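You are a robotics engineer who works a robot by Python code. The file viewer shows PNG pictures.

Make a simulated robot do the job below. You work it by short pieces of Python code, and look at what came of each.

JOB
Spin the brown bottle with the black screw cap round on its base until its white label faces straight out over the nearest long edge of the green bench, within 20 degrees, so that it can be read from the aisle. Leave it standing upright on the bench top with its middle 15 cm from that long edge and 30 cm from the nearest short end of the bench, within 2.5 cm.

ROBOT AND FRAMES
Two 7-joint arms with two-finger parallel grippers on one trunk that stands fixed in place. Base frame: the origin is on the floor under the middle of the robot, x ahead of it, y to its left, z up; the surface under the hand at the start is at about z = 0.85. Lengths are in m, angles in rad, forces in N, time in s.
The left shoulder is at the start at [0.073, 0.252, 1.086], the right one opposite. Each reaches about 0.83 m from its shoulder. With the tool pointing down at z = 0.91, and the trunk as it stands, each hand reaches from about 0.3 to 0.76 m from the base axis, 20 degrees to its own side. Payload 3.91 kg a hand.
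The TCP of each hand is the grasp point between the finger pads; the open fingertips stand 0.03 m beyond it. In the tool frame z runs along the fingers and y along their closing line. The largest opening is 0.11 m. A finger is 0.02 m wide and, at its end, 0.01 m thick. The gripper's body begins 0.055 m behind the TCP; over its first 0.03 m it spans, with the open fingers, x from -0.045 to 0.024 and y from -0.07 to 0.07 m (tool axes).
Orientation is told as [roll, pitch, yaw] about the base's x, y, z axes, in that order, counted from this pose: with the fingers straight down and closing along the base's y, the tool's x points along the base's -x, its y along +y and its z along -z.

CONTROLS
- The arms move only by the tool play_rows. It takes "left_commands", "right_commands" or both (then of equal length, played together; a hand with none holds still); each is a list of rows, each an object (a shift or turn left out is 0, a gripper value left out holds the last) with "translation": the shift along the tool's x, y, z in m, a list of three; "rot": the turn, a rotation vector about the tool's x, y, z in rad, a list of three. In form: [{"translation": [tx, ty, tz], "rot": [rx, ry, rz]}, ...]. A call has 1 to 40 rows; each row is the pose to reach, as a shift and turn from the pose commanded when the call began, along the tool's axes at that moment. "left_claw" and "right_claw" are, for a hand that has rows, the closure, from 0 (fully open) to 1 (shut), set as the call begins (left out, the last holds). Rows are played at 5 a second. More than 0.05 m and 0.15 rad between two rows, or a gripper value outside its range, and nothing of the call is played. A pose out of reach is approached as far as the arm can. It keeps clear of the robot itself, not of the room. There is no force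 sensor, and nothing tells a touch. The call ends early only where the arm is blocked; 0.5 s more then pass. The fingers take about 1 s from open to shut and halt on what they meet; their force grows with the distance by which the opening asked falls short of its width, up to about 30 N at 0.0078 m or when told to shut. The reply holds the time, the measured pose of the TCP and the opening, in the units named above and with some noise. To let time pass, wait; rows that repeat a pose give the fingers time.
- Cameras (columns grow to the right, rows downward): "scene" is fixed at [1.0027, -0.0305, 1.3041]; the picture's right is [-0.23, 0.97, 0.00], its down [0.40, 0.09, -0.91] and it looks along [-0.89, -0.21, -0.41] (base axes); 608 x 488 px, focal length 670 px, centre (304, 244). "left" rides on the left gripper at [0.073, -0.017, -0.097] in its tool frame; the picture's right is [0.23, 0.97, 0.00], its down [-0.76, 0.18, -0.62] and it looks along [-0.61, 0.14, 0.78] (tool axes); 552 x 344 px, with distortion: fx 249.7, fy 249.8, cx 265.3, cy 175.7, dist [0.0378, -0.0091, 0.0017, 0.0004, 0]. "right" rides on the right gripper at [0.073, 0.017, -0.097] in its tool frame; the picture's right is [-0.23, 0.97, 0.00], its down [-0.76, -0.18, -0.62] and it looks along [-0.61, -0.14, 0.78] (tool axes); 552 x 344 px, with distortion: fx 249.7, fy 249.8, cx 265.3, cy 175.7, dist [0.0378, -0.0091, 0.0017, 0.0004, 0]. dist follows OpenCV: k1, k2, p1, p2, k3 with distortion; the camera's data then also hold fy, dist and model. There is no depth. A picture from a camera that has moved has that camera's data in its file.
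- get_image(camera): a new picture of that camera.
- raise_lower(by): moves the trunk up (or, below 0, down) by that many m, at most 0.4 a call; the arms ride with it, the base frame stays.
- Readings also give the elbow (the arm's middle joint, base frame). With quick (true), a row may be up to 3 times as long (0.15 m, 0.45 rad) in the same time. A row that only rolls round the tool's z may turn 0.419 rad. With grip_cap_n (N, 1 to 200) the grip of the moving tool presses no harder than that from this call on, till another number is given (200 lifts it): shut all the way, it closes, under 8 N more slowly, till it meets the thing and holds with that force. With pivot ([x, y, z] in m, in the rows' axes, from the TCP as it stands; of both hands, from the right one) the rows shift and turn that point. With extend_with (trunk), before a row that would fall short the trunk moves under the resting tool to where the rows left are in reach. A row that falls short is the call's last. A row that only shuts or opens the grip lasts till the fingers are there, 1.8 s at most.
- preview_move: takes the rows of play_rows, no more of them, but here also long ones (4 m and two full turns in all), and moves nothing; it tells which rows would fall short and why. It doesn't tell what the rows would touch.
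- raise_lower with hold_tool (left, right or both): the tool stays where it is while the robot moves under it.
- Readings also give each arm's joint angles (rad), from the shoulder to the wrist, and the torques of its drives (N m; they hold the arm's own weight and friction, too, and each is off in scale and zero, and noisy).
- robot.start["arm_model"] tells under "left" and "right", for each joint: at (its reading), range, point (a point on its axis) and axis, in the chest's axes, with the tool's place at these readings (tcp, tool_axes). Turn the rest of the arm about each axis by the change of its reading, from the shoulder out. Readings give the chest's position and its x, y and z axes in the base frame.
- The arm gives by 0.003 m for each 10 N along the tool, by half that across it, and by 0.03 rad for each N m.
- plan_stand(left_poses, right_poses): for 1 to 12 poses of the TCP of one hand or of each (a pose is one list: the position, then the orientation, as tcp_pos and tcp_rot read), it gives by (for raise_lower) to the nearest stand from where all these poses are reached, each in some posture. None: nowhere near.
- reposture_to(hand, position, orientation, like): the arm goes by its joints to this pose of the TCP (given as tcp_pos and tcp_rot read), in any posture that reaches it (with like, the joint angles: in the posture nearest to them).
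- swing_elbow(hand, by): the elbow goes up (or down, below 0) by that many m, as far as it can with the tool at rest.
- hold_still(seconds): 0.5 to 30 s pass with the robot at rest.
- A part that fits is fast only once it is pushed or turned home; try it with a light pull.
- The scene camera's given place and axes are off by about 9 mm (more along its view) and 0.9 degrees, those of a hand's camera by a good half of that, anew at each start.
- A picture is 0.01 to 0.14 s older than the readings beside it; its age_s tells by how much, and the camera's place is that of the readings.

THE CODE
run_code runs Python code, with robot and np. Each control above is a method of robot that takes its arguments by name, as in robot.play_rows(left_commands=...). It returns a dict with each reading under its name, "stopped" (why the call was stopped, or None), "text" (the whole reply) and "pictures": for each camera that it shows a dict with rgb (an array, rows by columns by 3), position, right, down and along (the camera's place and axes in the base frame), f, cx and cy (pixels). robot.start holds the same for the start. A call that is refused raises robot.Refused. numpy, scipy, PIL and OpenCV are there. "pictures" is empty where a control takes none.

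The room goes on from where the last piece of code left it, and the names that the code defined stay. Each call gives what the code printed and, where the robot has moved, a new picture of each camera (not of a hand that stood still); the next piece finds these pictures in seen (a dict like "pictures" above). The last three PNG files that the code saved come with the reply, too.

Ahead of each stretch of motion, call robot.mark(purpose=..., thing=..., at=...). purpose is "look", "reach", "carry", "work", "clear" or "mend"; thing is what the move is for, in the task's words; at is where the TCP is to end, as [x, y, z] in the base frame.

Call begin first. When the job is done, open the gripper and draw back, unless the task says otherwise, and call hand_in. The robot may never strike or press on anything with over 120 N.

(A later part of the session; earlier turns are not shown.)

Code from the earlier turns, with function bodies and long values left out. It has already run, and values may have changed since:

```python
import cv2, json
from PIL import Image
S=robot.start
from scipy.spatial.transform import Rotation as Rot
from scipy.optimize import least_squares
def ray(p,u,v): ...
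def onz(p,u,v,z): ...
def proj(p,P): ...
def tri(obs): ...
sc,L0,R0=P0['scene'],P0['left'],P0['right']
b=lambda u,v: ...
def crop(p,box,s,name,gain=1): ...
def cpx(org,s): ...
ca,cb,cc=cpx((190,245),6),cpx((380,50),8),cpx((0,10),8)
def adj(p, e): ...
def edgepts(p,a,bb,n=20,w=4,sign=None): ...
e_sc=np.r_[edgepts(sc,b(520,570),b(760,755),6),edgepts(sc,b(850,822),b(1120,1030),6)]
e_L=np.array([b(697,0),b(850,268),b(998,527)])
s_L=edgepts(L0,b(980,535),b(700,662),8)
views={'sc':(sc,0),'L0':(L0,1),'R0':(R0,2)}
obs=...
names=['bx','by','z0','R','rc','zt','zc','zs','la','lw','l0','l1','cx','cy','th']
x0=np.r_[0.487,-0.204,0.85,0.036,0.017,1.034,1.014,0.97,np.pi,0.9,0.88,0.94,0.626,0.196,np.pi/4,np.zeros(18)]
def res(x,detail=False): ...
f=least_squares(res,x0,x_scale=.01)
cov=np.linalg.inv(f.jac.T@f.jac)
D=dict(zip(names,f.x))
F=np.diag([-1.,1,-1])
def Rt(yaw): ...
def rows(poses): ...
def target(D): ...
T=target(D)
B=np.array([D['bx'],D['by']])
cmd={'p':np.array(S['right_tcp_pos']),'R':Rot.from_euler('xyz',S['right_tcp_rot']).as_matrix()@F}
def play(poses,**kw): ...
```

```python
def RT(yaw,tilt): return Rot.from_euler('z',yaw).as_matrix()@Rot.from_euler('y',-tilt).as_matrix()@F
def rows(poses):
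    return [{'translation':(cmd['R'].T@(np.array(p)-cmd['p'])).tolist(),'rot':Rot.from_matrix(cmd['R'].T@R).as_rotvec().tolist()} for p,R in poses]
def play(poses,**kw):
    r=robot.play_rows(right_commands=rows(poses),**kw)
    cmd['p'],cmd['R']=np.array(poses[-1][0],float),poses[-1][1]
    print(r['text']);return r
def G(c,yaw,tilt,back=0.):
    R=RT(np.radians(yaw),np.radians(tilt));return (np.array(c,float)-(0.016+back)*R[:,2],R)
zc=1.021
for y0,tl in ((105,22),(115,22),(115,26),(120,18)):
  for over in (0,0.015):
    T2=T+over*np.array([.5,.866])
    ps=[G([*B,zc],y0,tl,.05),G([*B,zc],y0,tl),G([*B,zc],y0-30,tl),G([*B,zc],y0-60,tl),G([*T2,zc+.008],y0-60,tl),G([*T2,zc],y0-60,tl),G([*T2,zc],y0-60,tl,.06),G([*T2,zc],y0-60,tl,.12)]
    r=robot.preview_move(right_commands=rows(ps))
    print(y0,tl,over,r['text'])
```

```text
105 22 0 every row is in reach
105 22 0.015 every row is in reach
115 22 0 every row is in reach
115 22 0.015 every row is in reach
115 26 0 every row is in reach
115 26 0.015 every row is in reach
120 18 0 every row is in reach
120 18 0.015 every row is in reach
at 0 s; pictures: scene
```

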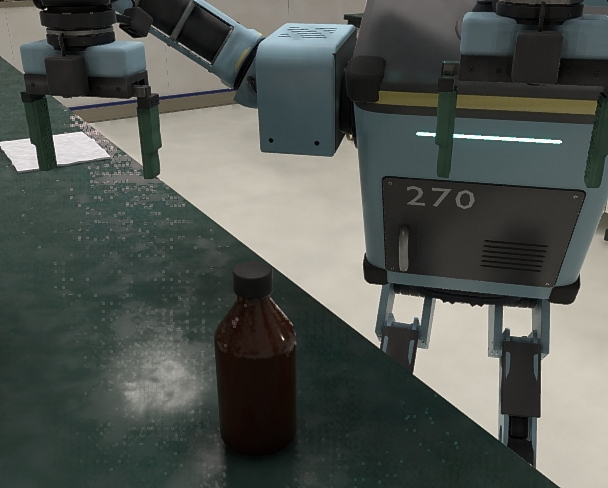

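```python
def prof(n,ramp=.25):
    t=(np.arange(n)+.5)/n;v=np.minimum(1,np.minimum(t,1-t)/ramp);return np.cumsum(v)/v.sum()
def seg(a,bb,n,ramp=.25):
    rv=Rot.from_matrix(a[1].T@bb[1]).as_rotvec()
    return [(a[0]+s*(bb[0]-a[0]),a[1]@Rot.from_rotvec(s*rv).as_matrix()) for s in prof(n,ramp)]
Y0,TL=110,22
pre=G([*B,zc],Y0,TL,.05)
path=seg((cmd['p'],cmd['R']),pre,18)
print(robot.preview_move(right_commands=rows(path))['text'])
robot.mark(purpose='reach',thing='brown bottle with the black screw cap',at=G([*B,zc],Y0,TL)[0].tolist())
r1=play(path,right_claw=0.35)
```

```text
every row is in reach
time_s: 4.1
left_tcp_pos: [0.4325, 0.0159, 1.1375]
left_tcp_rot: [-0.001, 0.001, 0.001]
left_finger_gap: 0.1101
left_joint angles: [2.482, 0.229, -1.292, 1.587, -1.178, 1.908, -1.662]
left_joint torques: [15.29, -1.55, 7.33, -0.29, 0.5, 0.14, -0.29]
left_elbow: [0.379, 0.301, 1.2158]
right_tcp_pos: [0.5088, -0.2243, 1.0822]
right_tcp_rot: [0.005, -0.384, 1.92]
right_finger_gap: 0.072
right_joint angles: [-0.3, 2.386, 1.005, 1.581, 2.449, -1.443, -1.279]
right_joint torques: [16.9, 5.85, 5.98, -3.93, 0.32, 0.05, -0.03]
right_elbow: [0.2771, -0.4603, 1.2464]
right joints allow a turn about the tool's z of: [4.363, -1.92]
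trunk travel left (down, up): [-0.35, 0.164]
chest position: [0.0562, 0.0003, 1.0961]
chest axes: [[0.8595, 0.0001, -0.5111], [0.0, 1.0, 0.0001], [0.5111, -0.0001, 0.8595]]
at 4 s; pictures: scene, right
```

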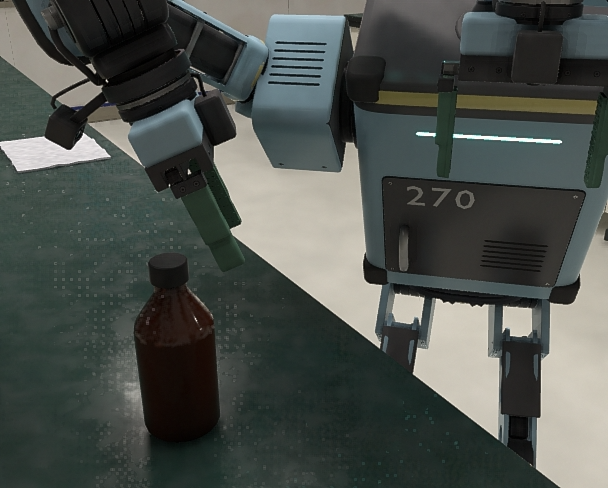

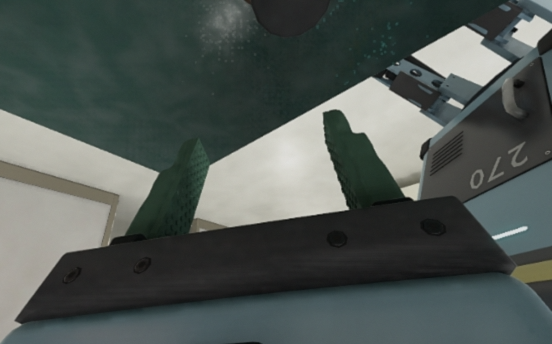

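```python
def pic(c):
    r=robot.get_image(camera=c);return r['pictures'][c]
sc1,L1,R1=pic('scene'),pic('left'),pic('right')
print('scene change since last picture',np.abs(sc1['rgb'].astype(float)-seen['scene']['rgb'])[245:445,125:230].mean())
for k,p in (('L1',L1),('R1',R1)): print(k,{a:v for a,v in p.items() if a!='rgb'})
crop(sc1,(110,235,250,465),6,'a.png',2.2)
crop(L1,(0,0,552,344),3,'b.png',1.6)
crop(R1,(0,0,552,344),3,'c.png',1.6)
```

```text
scene change since last picture 0.7960158730158731
L1 {'position': array([ 3.5950e-01, -1.0000e-03,  1.2344e+00]), 'right': array([-0.2305,  0.9731, -0.0018]), 'down': array([0.761 , 0.1814, 0.6229]), 'along': array([ 0.6065,  0.1422, -0.7823]), 'f': 249.7, 'cx': 265.3, 'cy': 175.7, 'fy': 249.8, 'dist': array([ 0.0378, -0.0091,  0.0017,  0.0004,  0.    ]), 'model': 'radial', 'age_s': 0.044}
R1 {'position': array([ 0.5281, -0.3297,  1.1436]), 'right': array([-0.9864, -0.1386,  0.0879]), 'down': array([0.0057, 0.5069, 0.8621]), 'along': array([-0.164 ,  0.8508, -0.4992]), 'f': 249.7, 'cx': 265.3, 'cy': 175.7, 'fy': 249.8, 'dist': array([ 0.0378, -0.0091,  0.0017,  0.0004,  0.    ]), 'model': 'radial', 'age_s': 0.03}
at 4 s; pictures: a.png, b.png, c.png
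```

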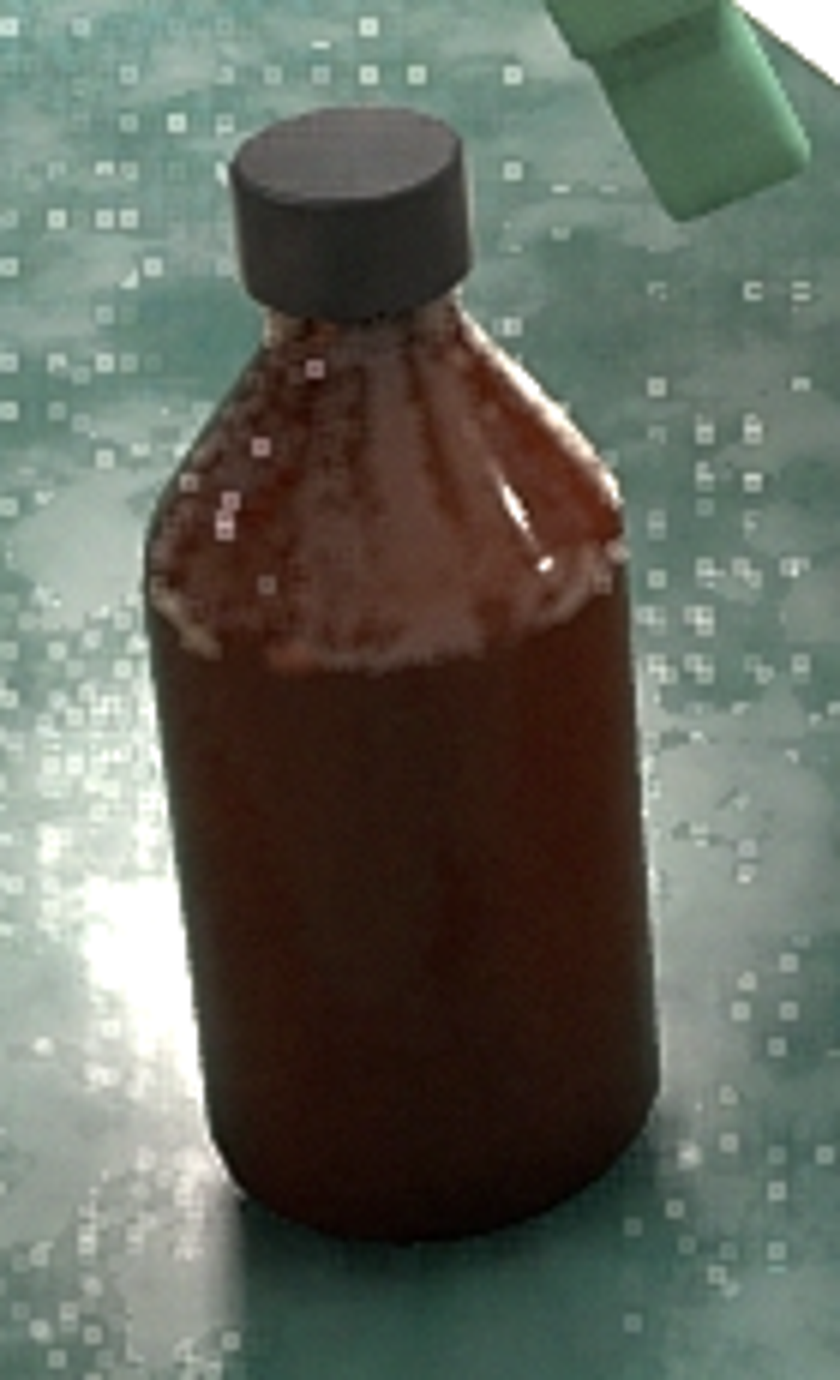

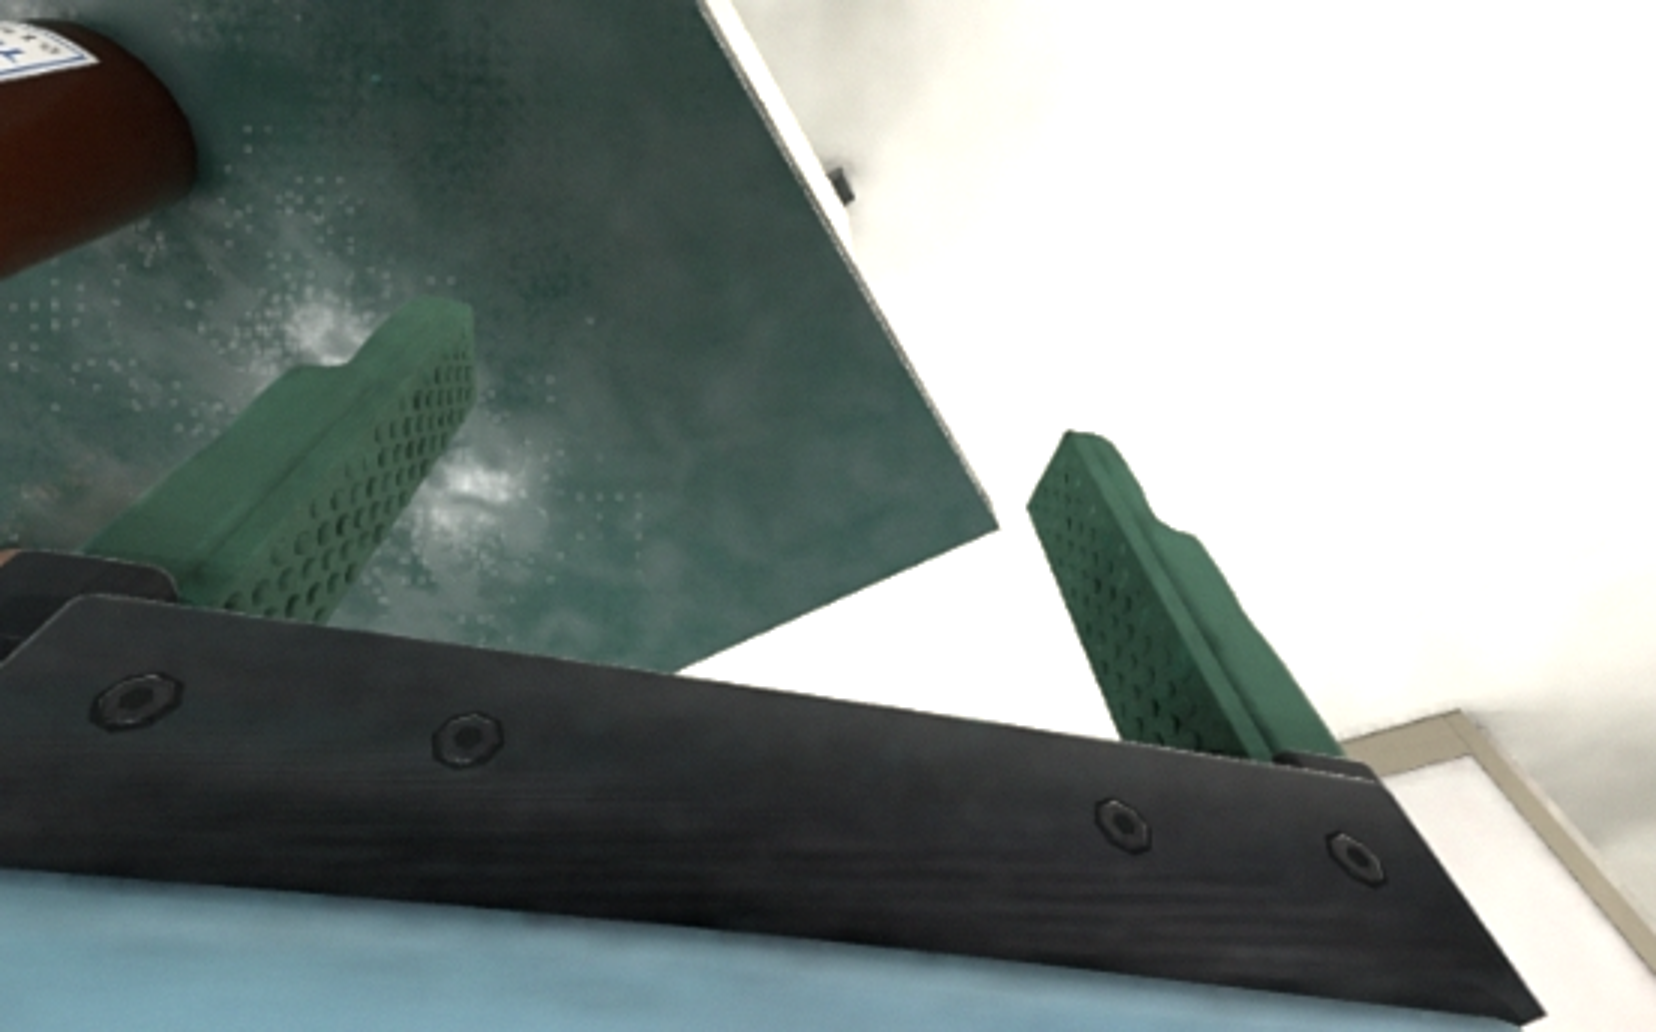

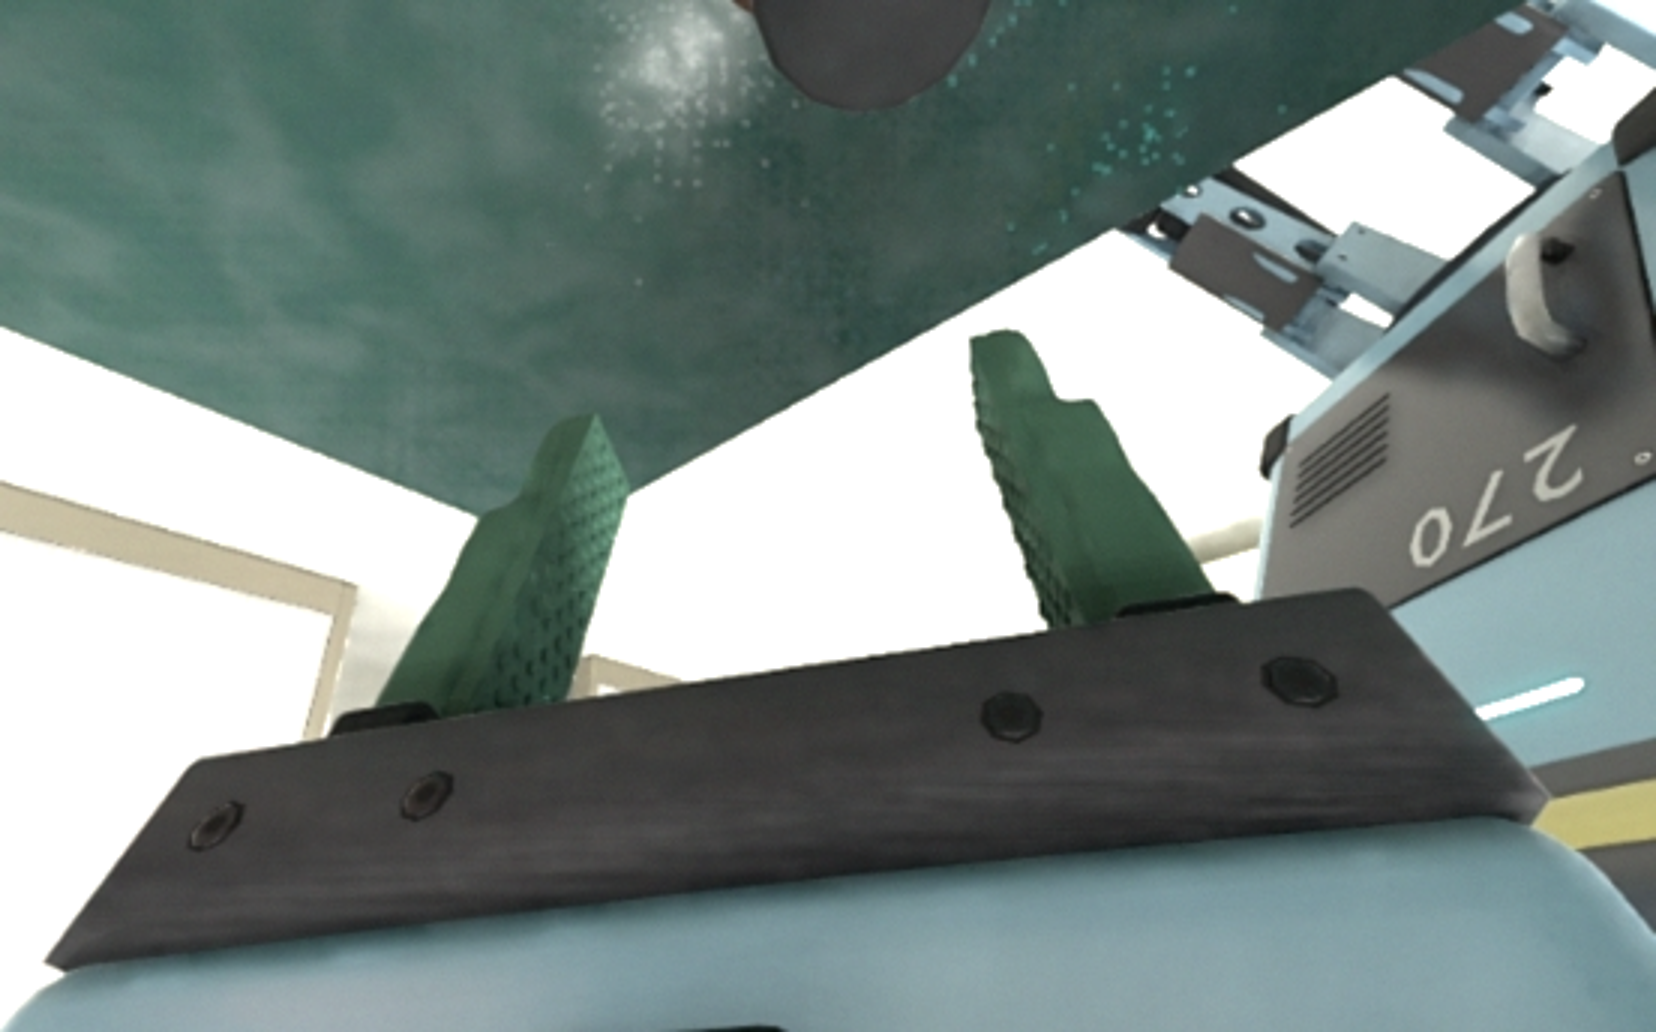

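```python
ca1=cpx((110,235),6)
views={'sc':(sc,0,0),'L0':(L0,1,0),'R0':(R0,2,0),'sc1':(sc1,0,1),'L1':(L1,1,1),'R1':(R1,2,1)}
obs['captop']+=[('sc1',ca1(*q)) for q in [(230,168),(463,140),(350,106),(345,200)]]+[('R1',b(*q)) for q in [(757,20),(778,68),(820,102),(868,111),(920,93),(965,52),(988,10)]]
obs['caplow']+=[('sc1',ca1(*q)) for q in [(355,319),(270,305),(440,293)]]
obs['side']+=[('sc1',ca1(*q)) for q in [(145,590),(178,870),(207,1130),(629,570),(645,830),(661,1080)]]+[('L1',b(*q)) for q in [(10,276),(90,238),(160,207)]]
obs['base']+=[('sc1',ca1(*q)) for q in [(420,1244),(280,1217),(570,1195)]]+[('L1',b(*q)) for q in [(100,29),(150,70),(185,115),(198,160)]]
obs['lab']+=[('L1',b(99,62),1,0)]
obs['long']+=[('R1',q) for q in np.r_[edgepts(R1,b(650,484),b(1090,243),8),edgepts(R1,b(1260,149),b(1370,88),3)]]
obs['short']+=[('R1',q) for q in edgepts(R1,b(15,331),b(460,511),8)]
names=['z0','R','rc','zt','zc','zs','lw','l0','l1','cx','cy','th']
def res(x,detail=False):
    d=dict(zip(names,x));E=x[len(names):len(names)+18].reshape(3,6);Bs=x[len(names)+18:].reshape(-1,3)
    C={k:adj(p,E[i]) for k,(p,i,j) in views.items()};c={k:Bs[j] for k,(p,i,j) in views.items()}
    r={}
    def circ(key,z,rad,s): r[key]=[(np.linalg.norm(onz(C[k],*q,z)[:2]-c[k][:2])-rad)/s for k,q in obs[key]]
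    circ('captop',d['zt'],d['rc'],.001);circ('caplow',d['zc'],d['rc'],.001);circ('base',d['z0']+.002,d['R']-.001,.0015);circ('shoulder',d['zs'],d['R'],.003)
    r['side']=[]
    for k,q in obs['side']:
        v=ray(C[k],*q)[:2];v/=np.linalg.norm(v);w=c[k][:2]-C[k]['position'][:2]
        r['side'].append((abs(v[0]*w[1]-v[1]*w[0])-d['R'])/.001)
    r['lab']=[]
    for k,q,sg,top in obs['lab']:
        a=c[k][2]-sg*d['lw'];X=[c[k][0]+d['R']*np.cos(a),c[k][1]+d['R']*np.sin(a),d['l1'] if top else d['l0']]
        r['lab']+=list((proj(C[k],X)[0]-q)/.7)
    t=np.array([np.cos(d['th']),np.sin(d['th'])]);n=np.array([-t[1],t[0]]);K=np.array([d['cx'],d['cy']])
    r['long']=[(onz(C[k],*q,d['z0'])[:2]-K)@n/.002 for k,q in obs['long']]
    r['short']=[(onz(C[k],*q,d['z0'])[:2]-K)@t/.002 for k,q in obs['short']]
    sg=np.array([[.005,.005,.008]+[.009]*3,[.003]*3+[.005]*3,[.003]*3+[.005]*3])
    r['prior']=list((E/sg).ravel())+[(d['z0']-.85)/.01]
    if detail: return r
    return np.concatenate([np.ravel(v) for v in r.values()])
def fit(x0):
    f=least_squares(res,x0,x_scale=.01);sd=np.sqrt(np.diag(np.linalg.inv(f.jac.T@f.jac)))
    print({n_:(round(float(v),4),round(float(s),4)) for n_,v,s in zip(names,f.x,sd)})
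    E=f.x[len(names):len(names)+18].reshape(3,6);Bs=f.x[len(names)+18:].reshape(-1,3)
    print(E.round(4));print(Bs.round(4),np.degrees(Bs[:,2]),sd[len(names)+18:].round(4))
    for k,v in res(f.x,True).items(): print(k,np.round(v,1))
    return f.x,dict(zip(names,f.x)),E,Bs
X,D,E,Bs=fit(np.r_[[D[n] for n in names],f.x[15:],0.4994,-0.2022,3.41,0.50,-0.275,3.41])
T=target(D);print('target',T,'want',np.degrees(D['th'])+90)
```

```text
{'z0': (0.8516, 0.0034), 'R': (0.0373, 0.0003), 'rc': (0.0171, 0.0002), 'zt': (1.03, 0.0023), 'zc': (1.0112, 0.0024), 'zs': (0.9637, 0.0029), 'lw': (0.883, 0.0113), 'l0': (0.8759, 0.0034), 'l1': (0.9404, 0.0029), 'cx': (0.6264, 0.0025), 'cy': (0.1998, 0.0041), 'th': (0.7888, 0.0041)}
[[-0.0028  0.0082  0.0069 -0.0061 -0.0028 -0.0004]
 [ 0.001   0.0007  0.0014  0.0006  0.0043  0.0024]
 [ 0.0016  0.0018 -0.0031 -0.0039 -0.0002 -0.0079]]
[[ 0.4994 -0.2007  3.4151]
 [ 0.4989 -0.2809  3.3961]] [195.66799438 194.58030501] [0.001  0.001  0.012  0.001  0.0008 0.0258]
captop [ 0.2  0.  -0.5 -0.2  0.1 -0.5  0.1  0.7 -0.3 -0.3 -0.6  0.   0.3 -0.3
 -0.1  1.1 -0.1 -0.3  0.2  0.2  0.3  0.1 -0.3 -1.   0.   0.2  0.2  0.4
  0.1 -0.  -0.1]
caplow [ 0.1 -0.4 -0.9  0.  -0.6 -0.   0.2 -0.2  0.8  0.3  0.6  0.7 -0.1 -0.3]
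base [ 0.2 -0.2 -0.6  0.1 -0.7 -0.6  0.1  0.3 -0.4 -1.2 -0.   0.5  0.2 -0.2
  0.7 -0.6 -0.   0.2]
shoulder [ 0.7 -0.3  1.7 -1.7  0.3 -0.6 -0.3 -0.1 -0.9]
side [-0.  -0.1 -0.4  0.1  0.2 -0.1  0.6  0.7 -0.3  0.8  1.1 -0.1  0.6 -0.6
 -0.3 -0.3 -0.2 -0.2  0.   0.5  0.4  0.2  0.2  0.4 -0.5 -0.7]
lab [ 0.4 -0.7  0.1  0.2  0.4  0.4  0.5  0.2  0.3 -0.4]
long [-0.  -0.   0.1  0.1 -0.1 -0.1  0.  -0.1 -0.1 -0.1 -0.2 -0.2  0.5  0.5
  0.1 -0.1  0.1 -0.2 -0.1 -0.1 -0.1 -0.   0.1 -0.  -0.1 -0. ]
short [ 0.1  0.2  0.   0.1  0.2  0.1  0.2  0.3 -0.4 -0.2 -0.3 -0.2 -0.1 -0.2
  0.1  0.1]
prior [-0.6  1.6  0.9 -0.7 -0.3 -0.   0.3  0.2  0.5  0.1  0.9  0.5  0.5  0.6
 -1.  -0.8 -0.  -1.6  0.2]
target [ 0.52141356 -0.11878398] want 135.19768733896882
at 4 s; pictures: none, as the robot has not moved
```

```python
B=Bs[1,:2].copy()
pre=G([*B,zc],Y0,TL,.038)
path=seg((cmd['p'],cmd['R']),pre,6,.4)
chk=[pre,G([*B,zc],Y0,TL),G([*B,zc],Y0-30,TL),G([*B,zc],Y0-60,TL),G([*T,zc+.008],Y0-60,TL),G([*T,zc],Y0-60,TL),G([*T,zc],Y0-60,TL,.08)]
t_=robot.preview_move(right_commands=rows(chk))['text'];print(t_)
assert 'every row' in t_
robot.mark(purpose='reach',thing='brown bottle with the black screw cap',at=G([*B,zc],Y0,TL)[0].tolist())
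r2=play(path)
sc2,R2=pic('scene'),pic('right')
def circle(c,z,r,n=48):
    a=np.linspace(0,2*np.pi,n);return np.c_[c[0]+r*np.cos(a),c[1]+r*np.sin(a),np.full(n,z)]
def over(p,e,curves,name,s=3,gain=1.6,box=None):
    im=cv2.resize(np.clip(p['rgb']*float(gain),0,255).astype(np.uint8),None,fx=s,fy=s,interpolation=cv2.INTER_CUBIC)
    q=adj(p,e)
    for cu in curves:
        uv=(proj(q,cu)+.5)*s-.5
        cv2.polylines(im,[np.round(uv).astype(np.int32)],False,(255,255,0),1,cv2.LINE_AA)
    if box: im=im[box[1]*s:box[3]*s,box[0]*s:box[2]*s]
    Image.fromarray(im).save(name)
def bottle(c): return [circle(c,D['zt'],D['rc']),circle(c,D['zc'],D['rc']),circle(c,D['zs'],D['R']),circle(c,D['z0']+.002,D['R'])]
over(R2,E[2],bottle(B),'a.png',5,box=(130,0,430,220))
over(sc2,E[0],bottle(B),'b.png',4,box=(60,170,280,460))
```

```text
every row is in reach
time_s: 5.7
left_tcp_pos: [0.4326, 0.016, 1.1374]
left_tcp_rot: [-0.001, 0.001, 0.001]
left_finger_gap: 0.1101
left_joint angles: [2.482, 0.229, -1.292, 1.587, -1.178, 1.908, -1.662]
left_joint torques: [15.73, -1.98, 7.31, -0.36, 0.49, 0.16, -0.27]
left_elbow: [0.379, 0.301, 1.2158]
right_tcp_pos: [0.5056, -0.2993, 1.0704]
right_tcp_rot: [0.003, -0.384, 1.919]
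right_finger_gap: 0.072
right_joint angles: [-0.288, 2.244, 0.962, 1.557, 2.388, -1.525, -1.4]
right_joint torques: [16.88, 7.4, 6.03, -3.01, 0.27, 0.04, -0.02]
right_elbow: [0.2527, -0.4967, 1.2292]
right joints allow a turn about the tool's z of: [4.712, -1.745]
trunk travel left (down, up): [-0.35, 0.164]
chest position: [0.0562, 0.0004, 1.0961]
chest axes: [[0.8595, 0.0, -0.5112], [0.0, 1.0, 0.0], [0.5112, 0.0, 0.8595]]
at 6 s; pictures: scene, right, a.png, b.png
```

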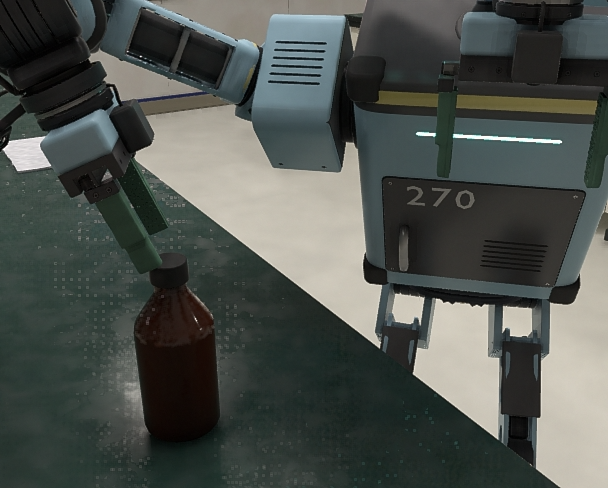

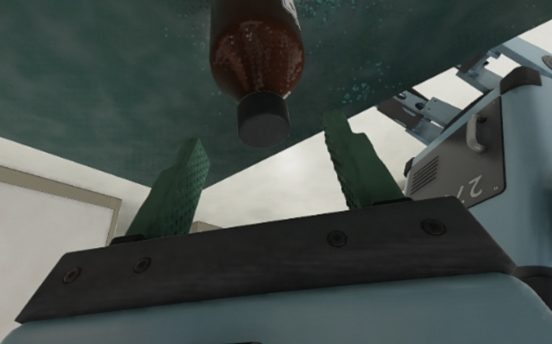

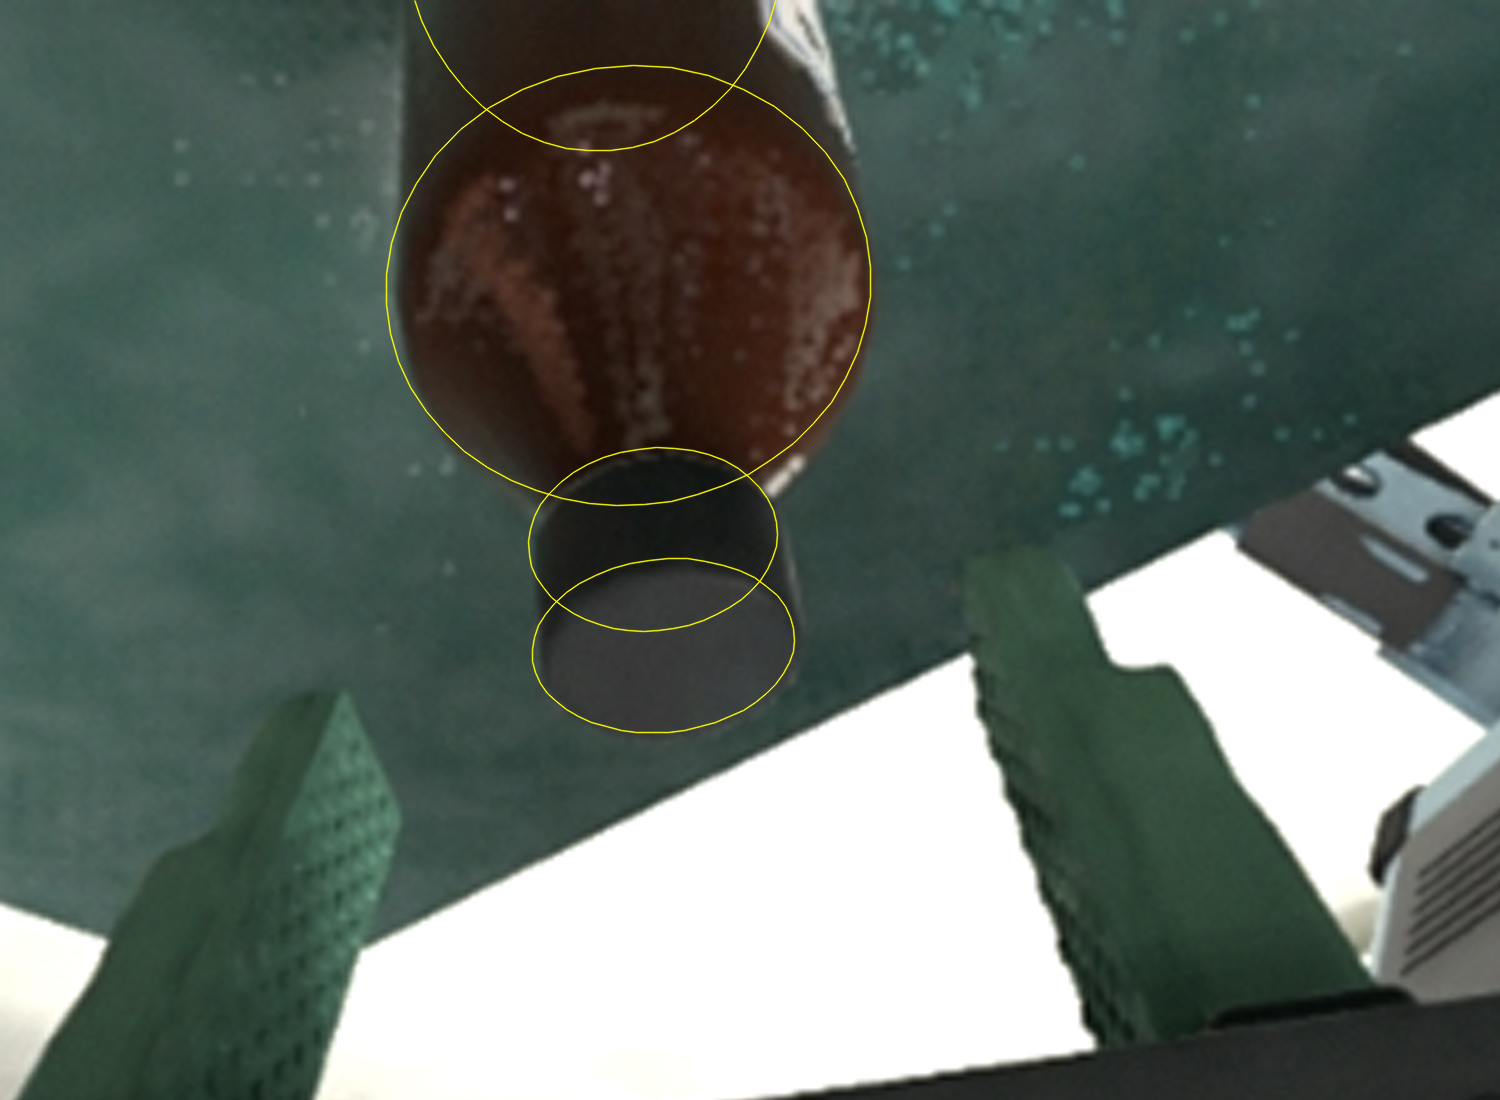

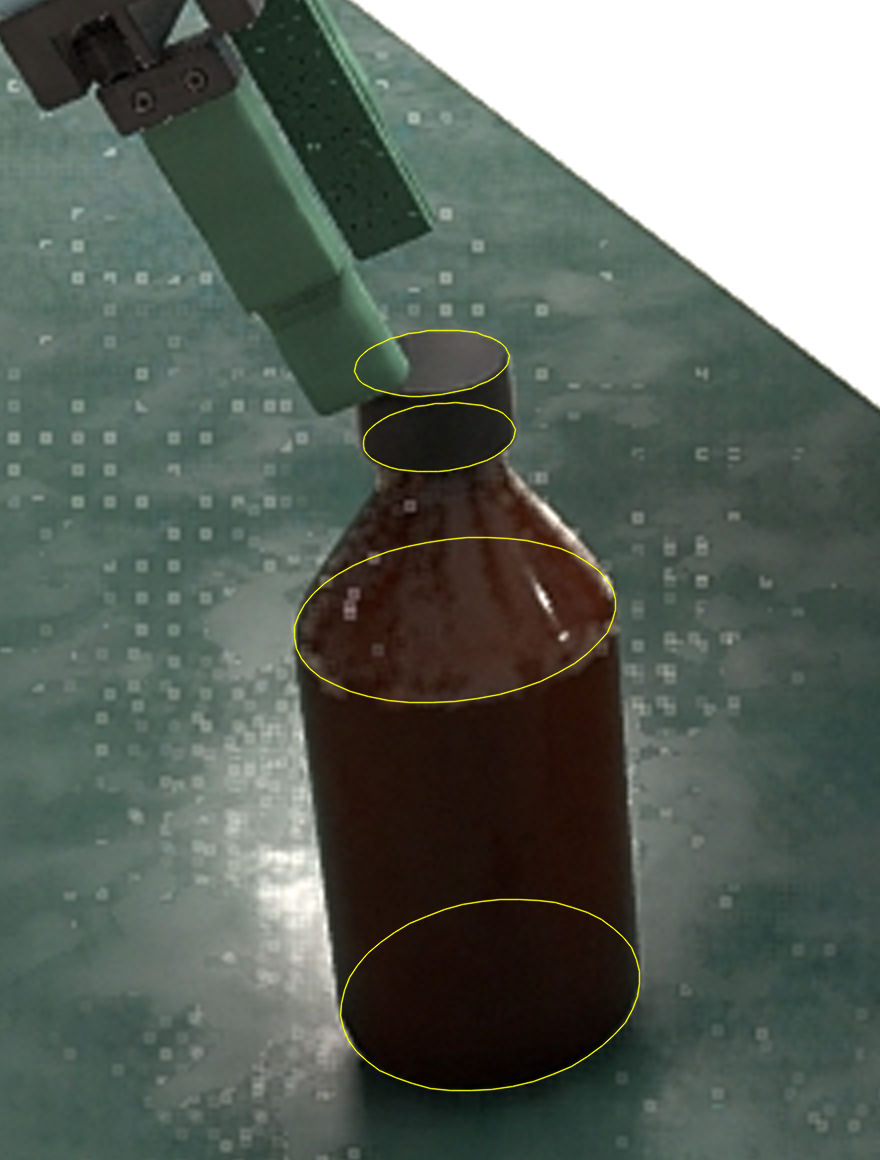

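```python
cr2,cs2=cpx((130,0),5),cpx((60,170),4)
def tool(r,side='right'): return np.array(r[side+'_tcp_pos']),Rot.from_euler('xyz',r[side+'_tcp_rot']).as_matrix()@F
p2,Rr2=tool(r2)
tips=[('R2',cr2(345,692),(1,-1)),('R2',cr2(400,815),(-1,-1)),('R2',cr2(965,565),(1,1)),('sc2',cs2(360,260),(1,1)),('sc2',cs2(434,230),(-1,1))]
views['R2']=(R2,2,1);views['sc2']=(sc2,0,1)
for k,q,(sx,sy) in tips:
    Pw=p2+Rr2@np.array([.01*sx,.036*sy,.03]);print(k,np.round(q,1),proj(adj(views[k][0],E[views[k][1]]),Pw).round(1),proj(views[k][0],Pw).round(1))
obs['captop']+=[('R2',cr2(*q)) for q in [(543,660),(600,585),(680,566),(770,592),(803,645),(760,715),(670,741),(580,720)]]
obs['caplow']+=[('R2',cr2(*q)) for q in [(537,540),(580,478),(660,455),(745,480),(785,530)]]
obs['side']+=[('R2',cr2(*q)) for q in [(403,20),(399,180),(395,280),(818,10),(850,130),(872,260)]]
obs['long']+=[('R2',q) for q in np.r_[edgepts(R2,cr2(400,928),cr2(940,670),6),edgepts(R2,cr2(1110,586),cr2(1210,537),2)]]
obs['short']+=[('R2',q) for q in edgepts(R2,(5,140),(140,184),6)]
res0=res
def res(x,detail=False):
    r=res0(x,True);E=x[len(names):len(names)+18].reshape(3,6);r['tips']=[]
    for k,q,(sx,sy) in tips:
        Pw=p2+Rr2@np.array([.01*sx,.036*sy,.03]);r['tips']+=list((proj(adj(views[k][0],E[views[k][1]]),Pw)[0]-q)/1.5)
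    return r if detail else np.concatenate([np.ravel(v) for v in r.values()])
X,D,E,Bs=fit(X);T=target(D);print(T)
```

```text
R2 [198.6 138. ] [[198.2 134.9]] [[199.2 138.7]]
R2 [209.6 162.6] [[210.3 161.6]] [[211.6 165.7]]
R2 [322.6 112.6] [[320.2 109.7]] [[323.9 112.2]]
sc2 [149.6 234.6] [[150.5 236. ]] [[147.3 248.7]]
sc2 [168.1 227.1] [[169.8 227.8]] [[166.4 240.6]]
{'z0': (0.8519, 0.0013), 'R': (0.0371, 0.0002), 'rc': (0.017, 0.0002), 'zt': (1.0293, 0.0007), 'zc': (1.0105, 0.0007), 'zs': (0.9632, 0.0014), 'lw': (0.8818, 0.0112), 'l0': (0.8759, 0.0015), 'l1': (0.94, 0.0012), 'cx': (0.6252, 0.0017), 'cy': (0.1957, 0.0024), 'th': (0.7867, 0.0037)}
[[-0.0045  0.0084  0.012  -0.0064 -0.0012  0.0005]
 [-0.0008 -0.0007  0.0029  0.0013  0.0034  0.0033]
 [ 0.0017  0.0004 -0.0023 -0.0033 -0.0013 -0.0057]]
[[ 0.4984 -0.2014  3.4132]
 [ 0.4979 -0.281   3.4   ]] [195.56134384 194.80418605] [0.0005 0.0007 0.0118 0.0004 0.0005 0.0254]
captop [ 0.1  0.1 -0.7  0.   0.  -0.5  0.1  0.8 -0.1 -0.1 -0.5  0.1  0.3 -0.3
 -0.1  1.2  0.  -0.2  0.3  0.2  0.3  0.1 -0.3 -1.1  0.8  0.6  0.1 -0.2
 -0.8 -1.1 -1.2 -0.4 -0.2 -0.1 -0.3  0.2  1.1  0.9  0.2]
caplow [ 0.1 -0.4 -0.8  0.2 -0.5  0.1  0.2 -0.3  0.7  0.3  0.7  0.6 -0.1 -0.3
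 -0.   0.2 -0.1 -0.6  0.3]
base [ 0.2 -0.2 -0.5  0.2 -0.6 -0.4  0.3  0.3 -0.4 -1.2 -0.1  0.4  0.2 -0.2
  0.7 -0.6 -0.1  0.1]
shoulder [ 0.7 -0.3  1.7 -1.6  0.3 -0.6 -0.3 -0.1 -0.9]
side [-0.2 -0.2 -0.5  0.2  0.2 -0.1  0.7  0.7 -0.2  0.8  1.  -0.1  0.5 -0.6
 -0.4 -0.3 -0.2 -0.3  0.   0.5  0.4  0.2  0.1  0.2 -0.7 -0.9  0.  -0.3
 -0.3  0.8  1.  -0.5]
lab [ 0.4 -0.8  0.1  0.1  0.6  0.4  0.7  0.3  0.4 -0.5]
long [-0.1 -0.1  0.   0.  -0.1 -0.1  0.1 -0.  -0.  -0.  -0.1 -0.1  0.6  0.7
  0.4 -0.7 -0.5 -0.7 -0.6 -0.5 -0.5 -0.4 -0.3 -0.3 -0.4 -0.3  0.2  0.2
  0.2  0.7  0.3  0.8  0.9  0.8]
short [ 0.1  0.2  0.1  0.2  0.2  0.1  0.3  0.4 -0.6 -0.4 -0.5 -0.4 -0.3 -0.4
 -0.2 -0.1  0.1  0.   0.1  0.1  0.2  0.7]
prior [-0.9  1.7  1.5 -0.7 -0.1  0.1 -0.3 -0.2  1.   0.3  0.7  0.7  0.6  0.1
 -0.8 -0.7 -0.3 -1.1  0.2]
tips [-0.5 -0.4  0.3  1.  -1.4 -0.4  0.2  0.6  0.8  0.1]
[ 0.51956646 -0.12262835]
at 6 s; pictures: none, as the robot has not moved
```

```python
B=Bs[1,:2].copy();zc=1.020
g=G([*B,zc],Y0,TL)
robot.mark(purpose='reach',thing='brown bottle with the black screw cap',at=g[0].tolist())
r3=play(seg((cmd['p'],cmd['R']),g,5,.4),right_claw=0.48)
R3=pic('right')
over(R3,E[2],bottle(B),'a.png',5,box=(130,0,430,220))
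# close only if the cap is still where it was measured
uv=proj(adj(R3,E[2]),circle(B,D['zt'],D['rc']*.8,16)).round().astype(int)
px=R3['rgb'][uv[:,1],uv[:,0]].astype(int);print(px)
ok=(np.ptp(px,axis=1).max()<14) and px.max()<100
print('cap in place',ok)
if ok:
    r4=play([g],right_claw=1.0)
```

```text
time_s: 7.2
left_tcp_pos: [0.4325, 0.016, 1.1375]
left_tcp_rot: [-0.001, 0.001, 0.001]
left_finger_gap: 0.1101
left_joint angles: [2.482, 0.229, -1.292, 1.587, -1.178, 1.908, -1.662]
left_joint torques: [15.52, -1.4, 7.29, -0.23, 0.48, 0.12, -0.27]
left_elbow: [0.379, 0.301, 1.2158]
right_tcp_pos: [0.5009, -0.2855, 1.0351]
right_tcp_rot: [0.005, -0.384, 1.919]
right_finger_gap: 0.0573
right_joint angles: [-0.325, 2.231, 0.942, 1.646, 2.356, -1.429, -1.372]
right_joint torques: [16.52, 6.54, 6.17, -3.16, 0.3, 0.11, -0.07]
right_elbow: [0.2531, -0.5018, 1.2177]
right joints allow a turn about the tool's z of: [4.712, -1.745]
trunk travel left (down, up): [-0.35, 0.164]
chest position: [0.0562, 0.0004, 1.0961]
chest axes: [[0.8595, 0.0, -0.5111], [0.0, 1.0, 0.0], [0.5111, 0.0, 0.8595]]
[[36 38 37]
 [39 41 39]
 [41 43 42]
 [44 44 41]
 [65 65 61]
 [42 43 40]
 [41 41 39]
 [44 48 47]
 [42 45 45]
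 [39 41 41]
 [37 38 37]
 [38 39 39]
 [38 38 38]
 [37 38 37]
 [40 40 39]
 [36 38 37]]
cap in place True
time_s: 7.9
left_tcp_pos: [0.4327, 0.0161, 1.1374]
left_tcp_rot: [-0.001, 0.001, 0.001]
left_finger_gap: 0.1101
left_joint angles: [2.482, 0.229, -1.292, 1.587, -1.178, 1.908, -1.662]
left_joint torques: [15.58, -1.45, 7.25, -0.26, 0.5, 0.14, -0.27]
left_elbow: [0.379, 0.301, 1.2158]
right_tcp_pos: [0.5012, -0.2854, 1.0349]
right_tcp_rot: [0.005, -0.384, 1.919]
right_finger_gap: 0.0354
right_joint angles: [-0.326, 2.232, 0.942, 1.644, 2.356, -1.429, -1.372]
right_joint torques: [16.19, 6.73, 6.27, -2.92, 0.3, -0.09, -0.08]
right_elbow: [0.2531, -0.5018, 1.2177]
right joints allow a turn about the tool's z of: [4.712, -1.745]
trunk travel left (down, up): [-0.35, 0.164]
chest position: [0.0563, 0.0004, 1.0961]
chest axes: [[0.8594, 0.0, -0.5112], [0.0, 1.0, 0.0], [0.5112, 0.0, 0.8594]]
at 8 s; pictures: scene, right, a.png
```

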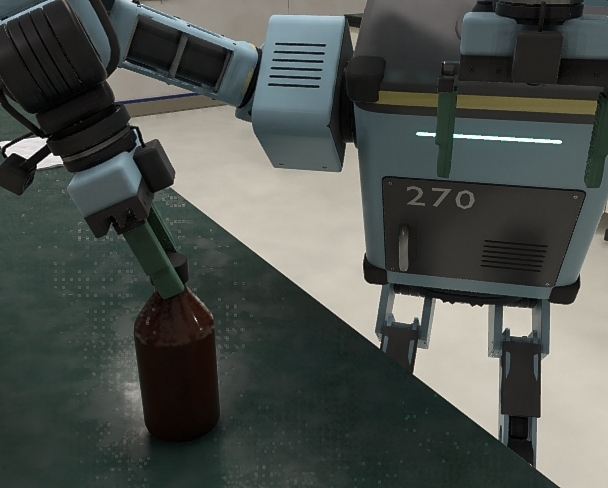

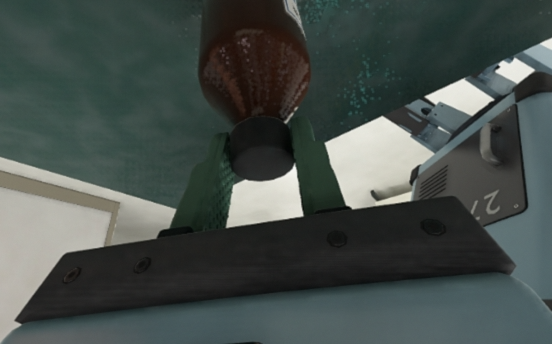

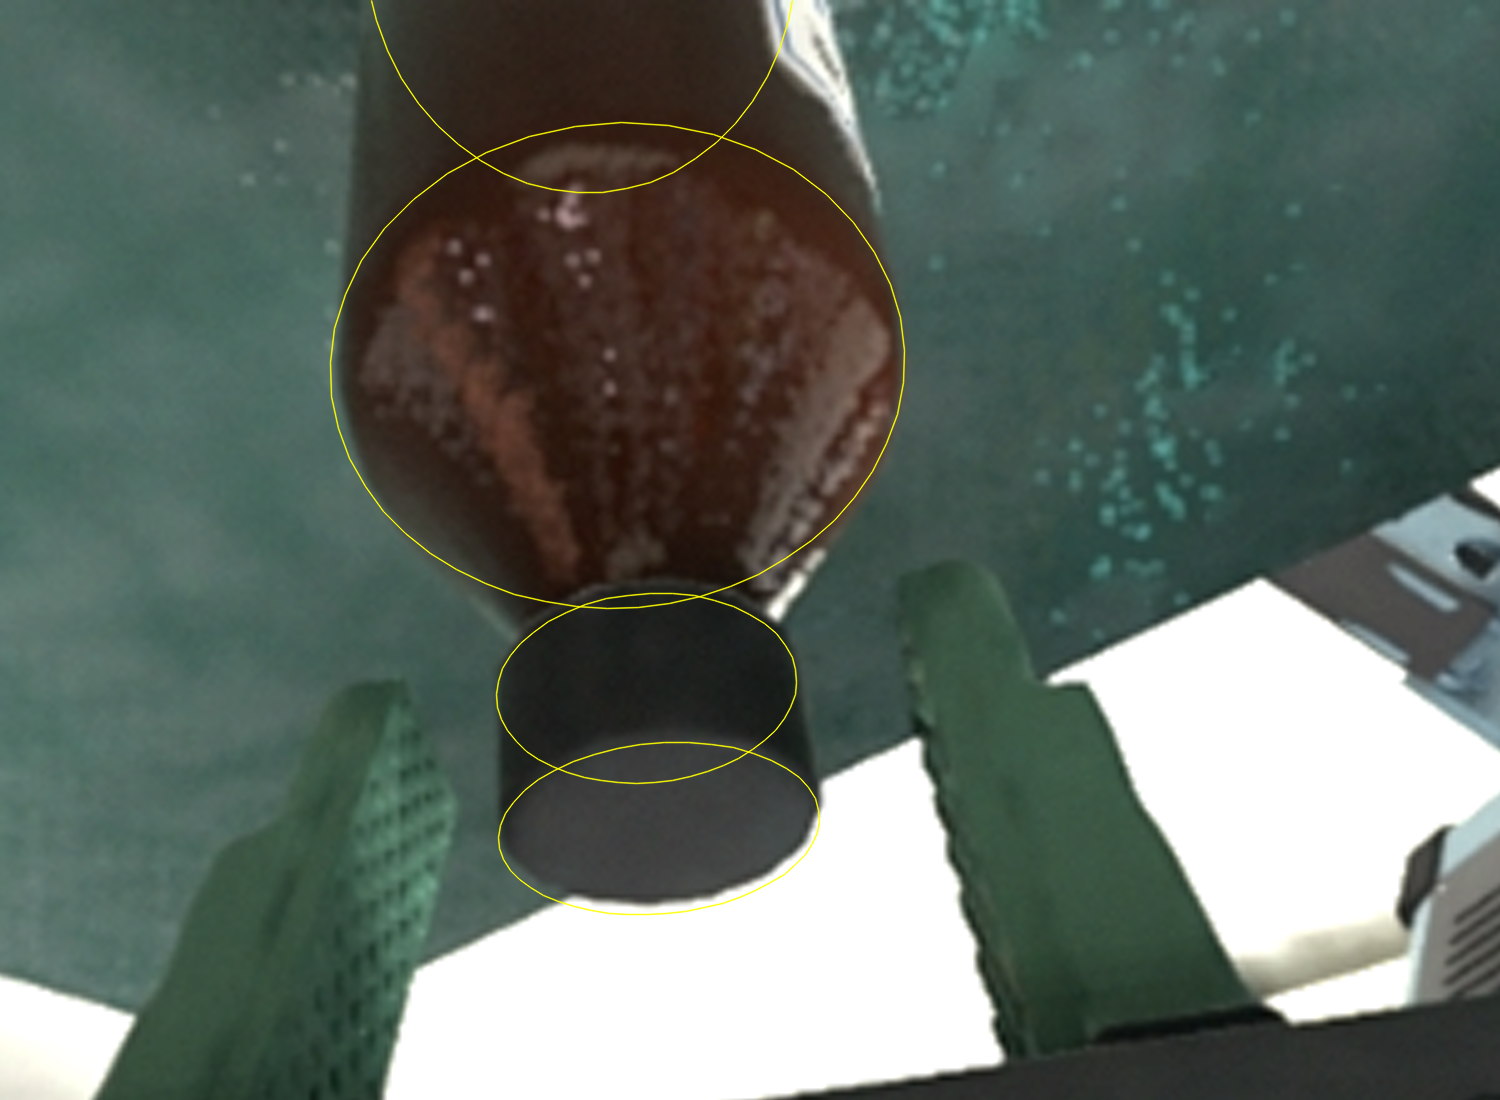

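```python
R4=pic('right')
Y1=Y0-60
path=[G([*B,zc+.001*min(1,3*s)],Y0-60*s,TL) for s in prof(11,.3)]
robot.mark(purpose='work',thing='brown bottle with the black screw cap',at=path[-1][0].tolist())
r5=play(path)
sc5,L5,R5=pic('scene'),pic('left'),pic('right')
def label(c,a):
    aa=np.linspace(a-D['lw'],a+D['lw'],20);xy=np.c_[c[0]+D['R']*np.cos(aa),c[1]+D['R']*np.sin(aa)]
    return [np.r_[np.c_[xy,np.full(20,D['l0'])],np.c_[xy[::-1],np.full(20,D['l1'])],[[*xy[0],D['l0']]]]]
want=D['th']+np.pi/2
over(L5,E[1],bottle(B)+label(B,want),'a.png',8,box=(0,0,120,110))
over(sc5,E[0],bottle(B),'b.png',4,box=(60,170,280,460))
Image.fromarray(np.hstack([R4['rgb'][:200,170:350],R5['rgb'][:200,170:350]])).resize((1440,800),Image.BICUBIC).save('c.png')
```

```text
time_s: 10.9
left_tcp_pos: [0.4327, 0.0159, 1.1374]
left_tcp_rot: [-0.001, 0.001, 0.001]
left_finger_gap: 0.1101
left_joint angles: [2.482, 0.229, -1.292, 1.587, -1.178, 1.908, -1.662]
left_joint torques: [15.6, -1.52, 7.2, -0.24, 0.48, 0.14, -0.3]
left_elbow: [0.379, 0.301, 1.2158]
right_tcp_pos: [0.4945, -0.2851, 1.0363]
right_tcp_rot: [0.0, -0.387, 0.872]
right_finger_gap: 0.0352
right_joint angles: [-0.03, 2.149, 0.696, 1.967, 2.103, -1.049, -0.182]
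right_joint torques: [15.79, 9.42, 8.18, -5.14, 0.11, 0.56, -0.08]
right_elbow: [0.1975, -0.5176, 1.242]
right joints allow a turn about the tool's z of: [3.665, -2.793]
trunk travel left (down, up): [-0.35, 0.164]
chest position: [0.0564, 0.0003, 1.0961]
chest axes: [[0.8594, 0.0001, -0.5113], [0.0, 1.0, 0.0001], [0.5113, -0.0001, 0.8594]]
at 11 s; pictures: scene, right, a.png, b.png, c.png
```

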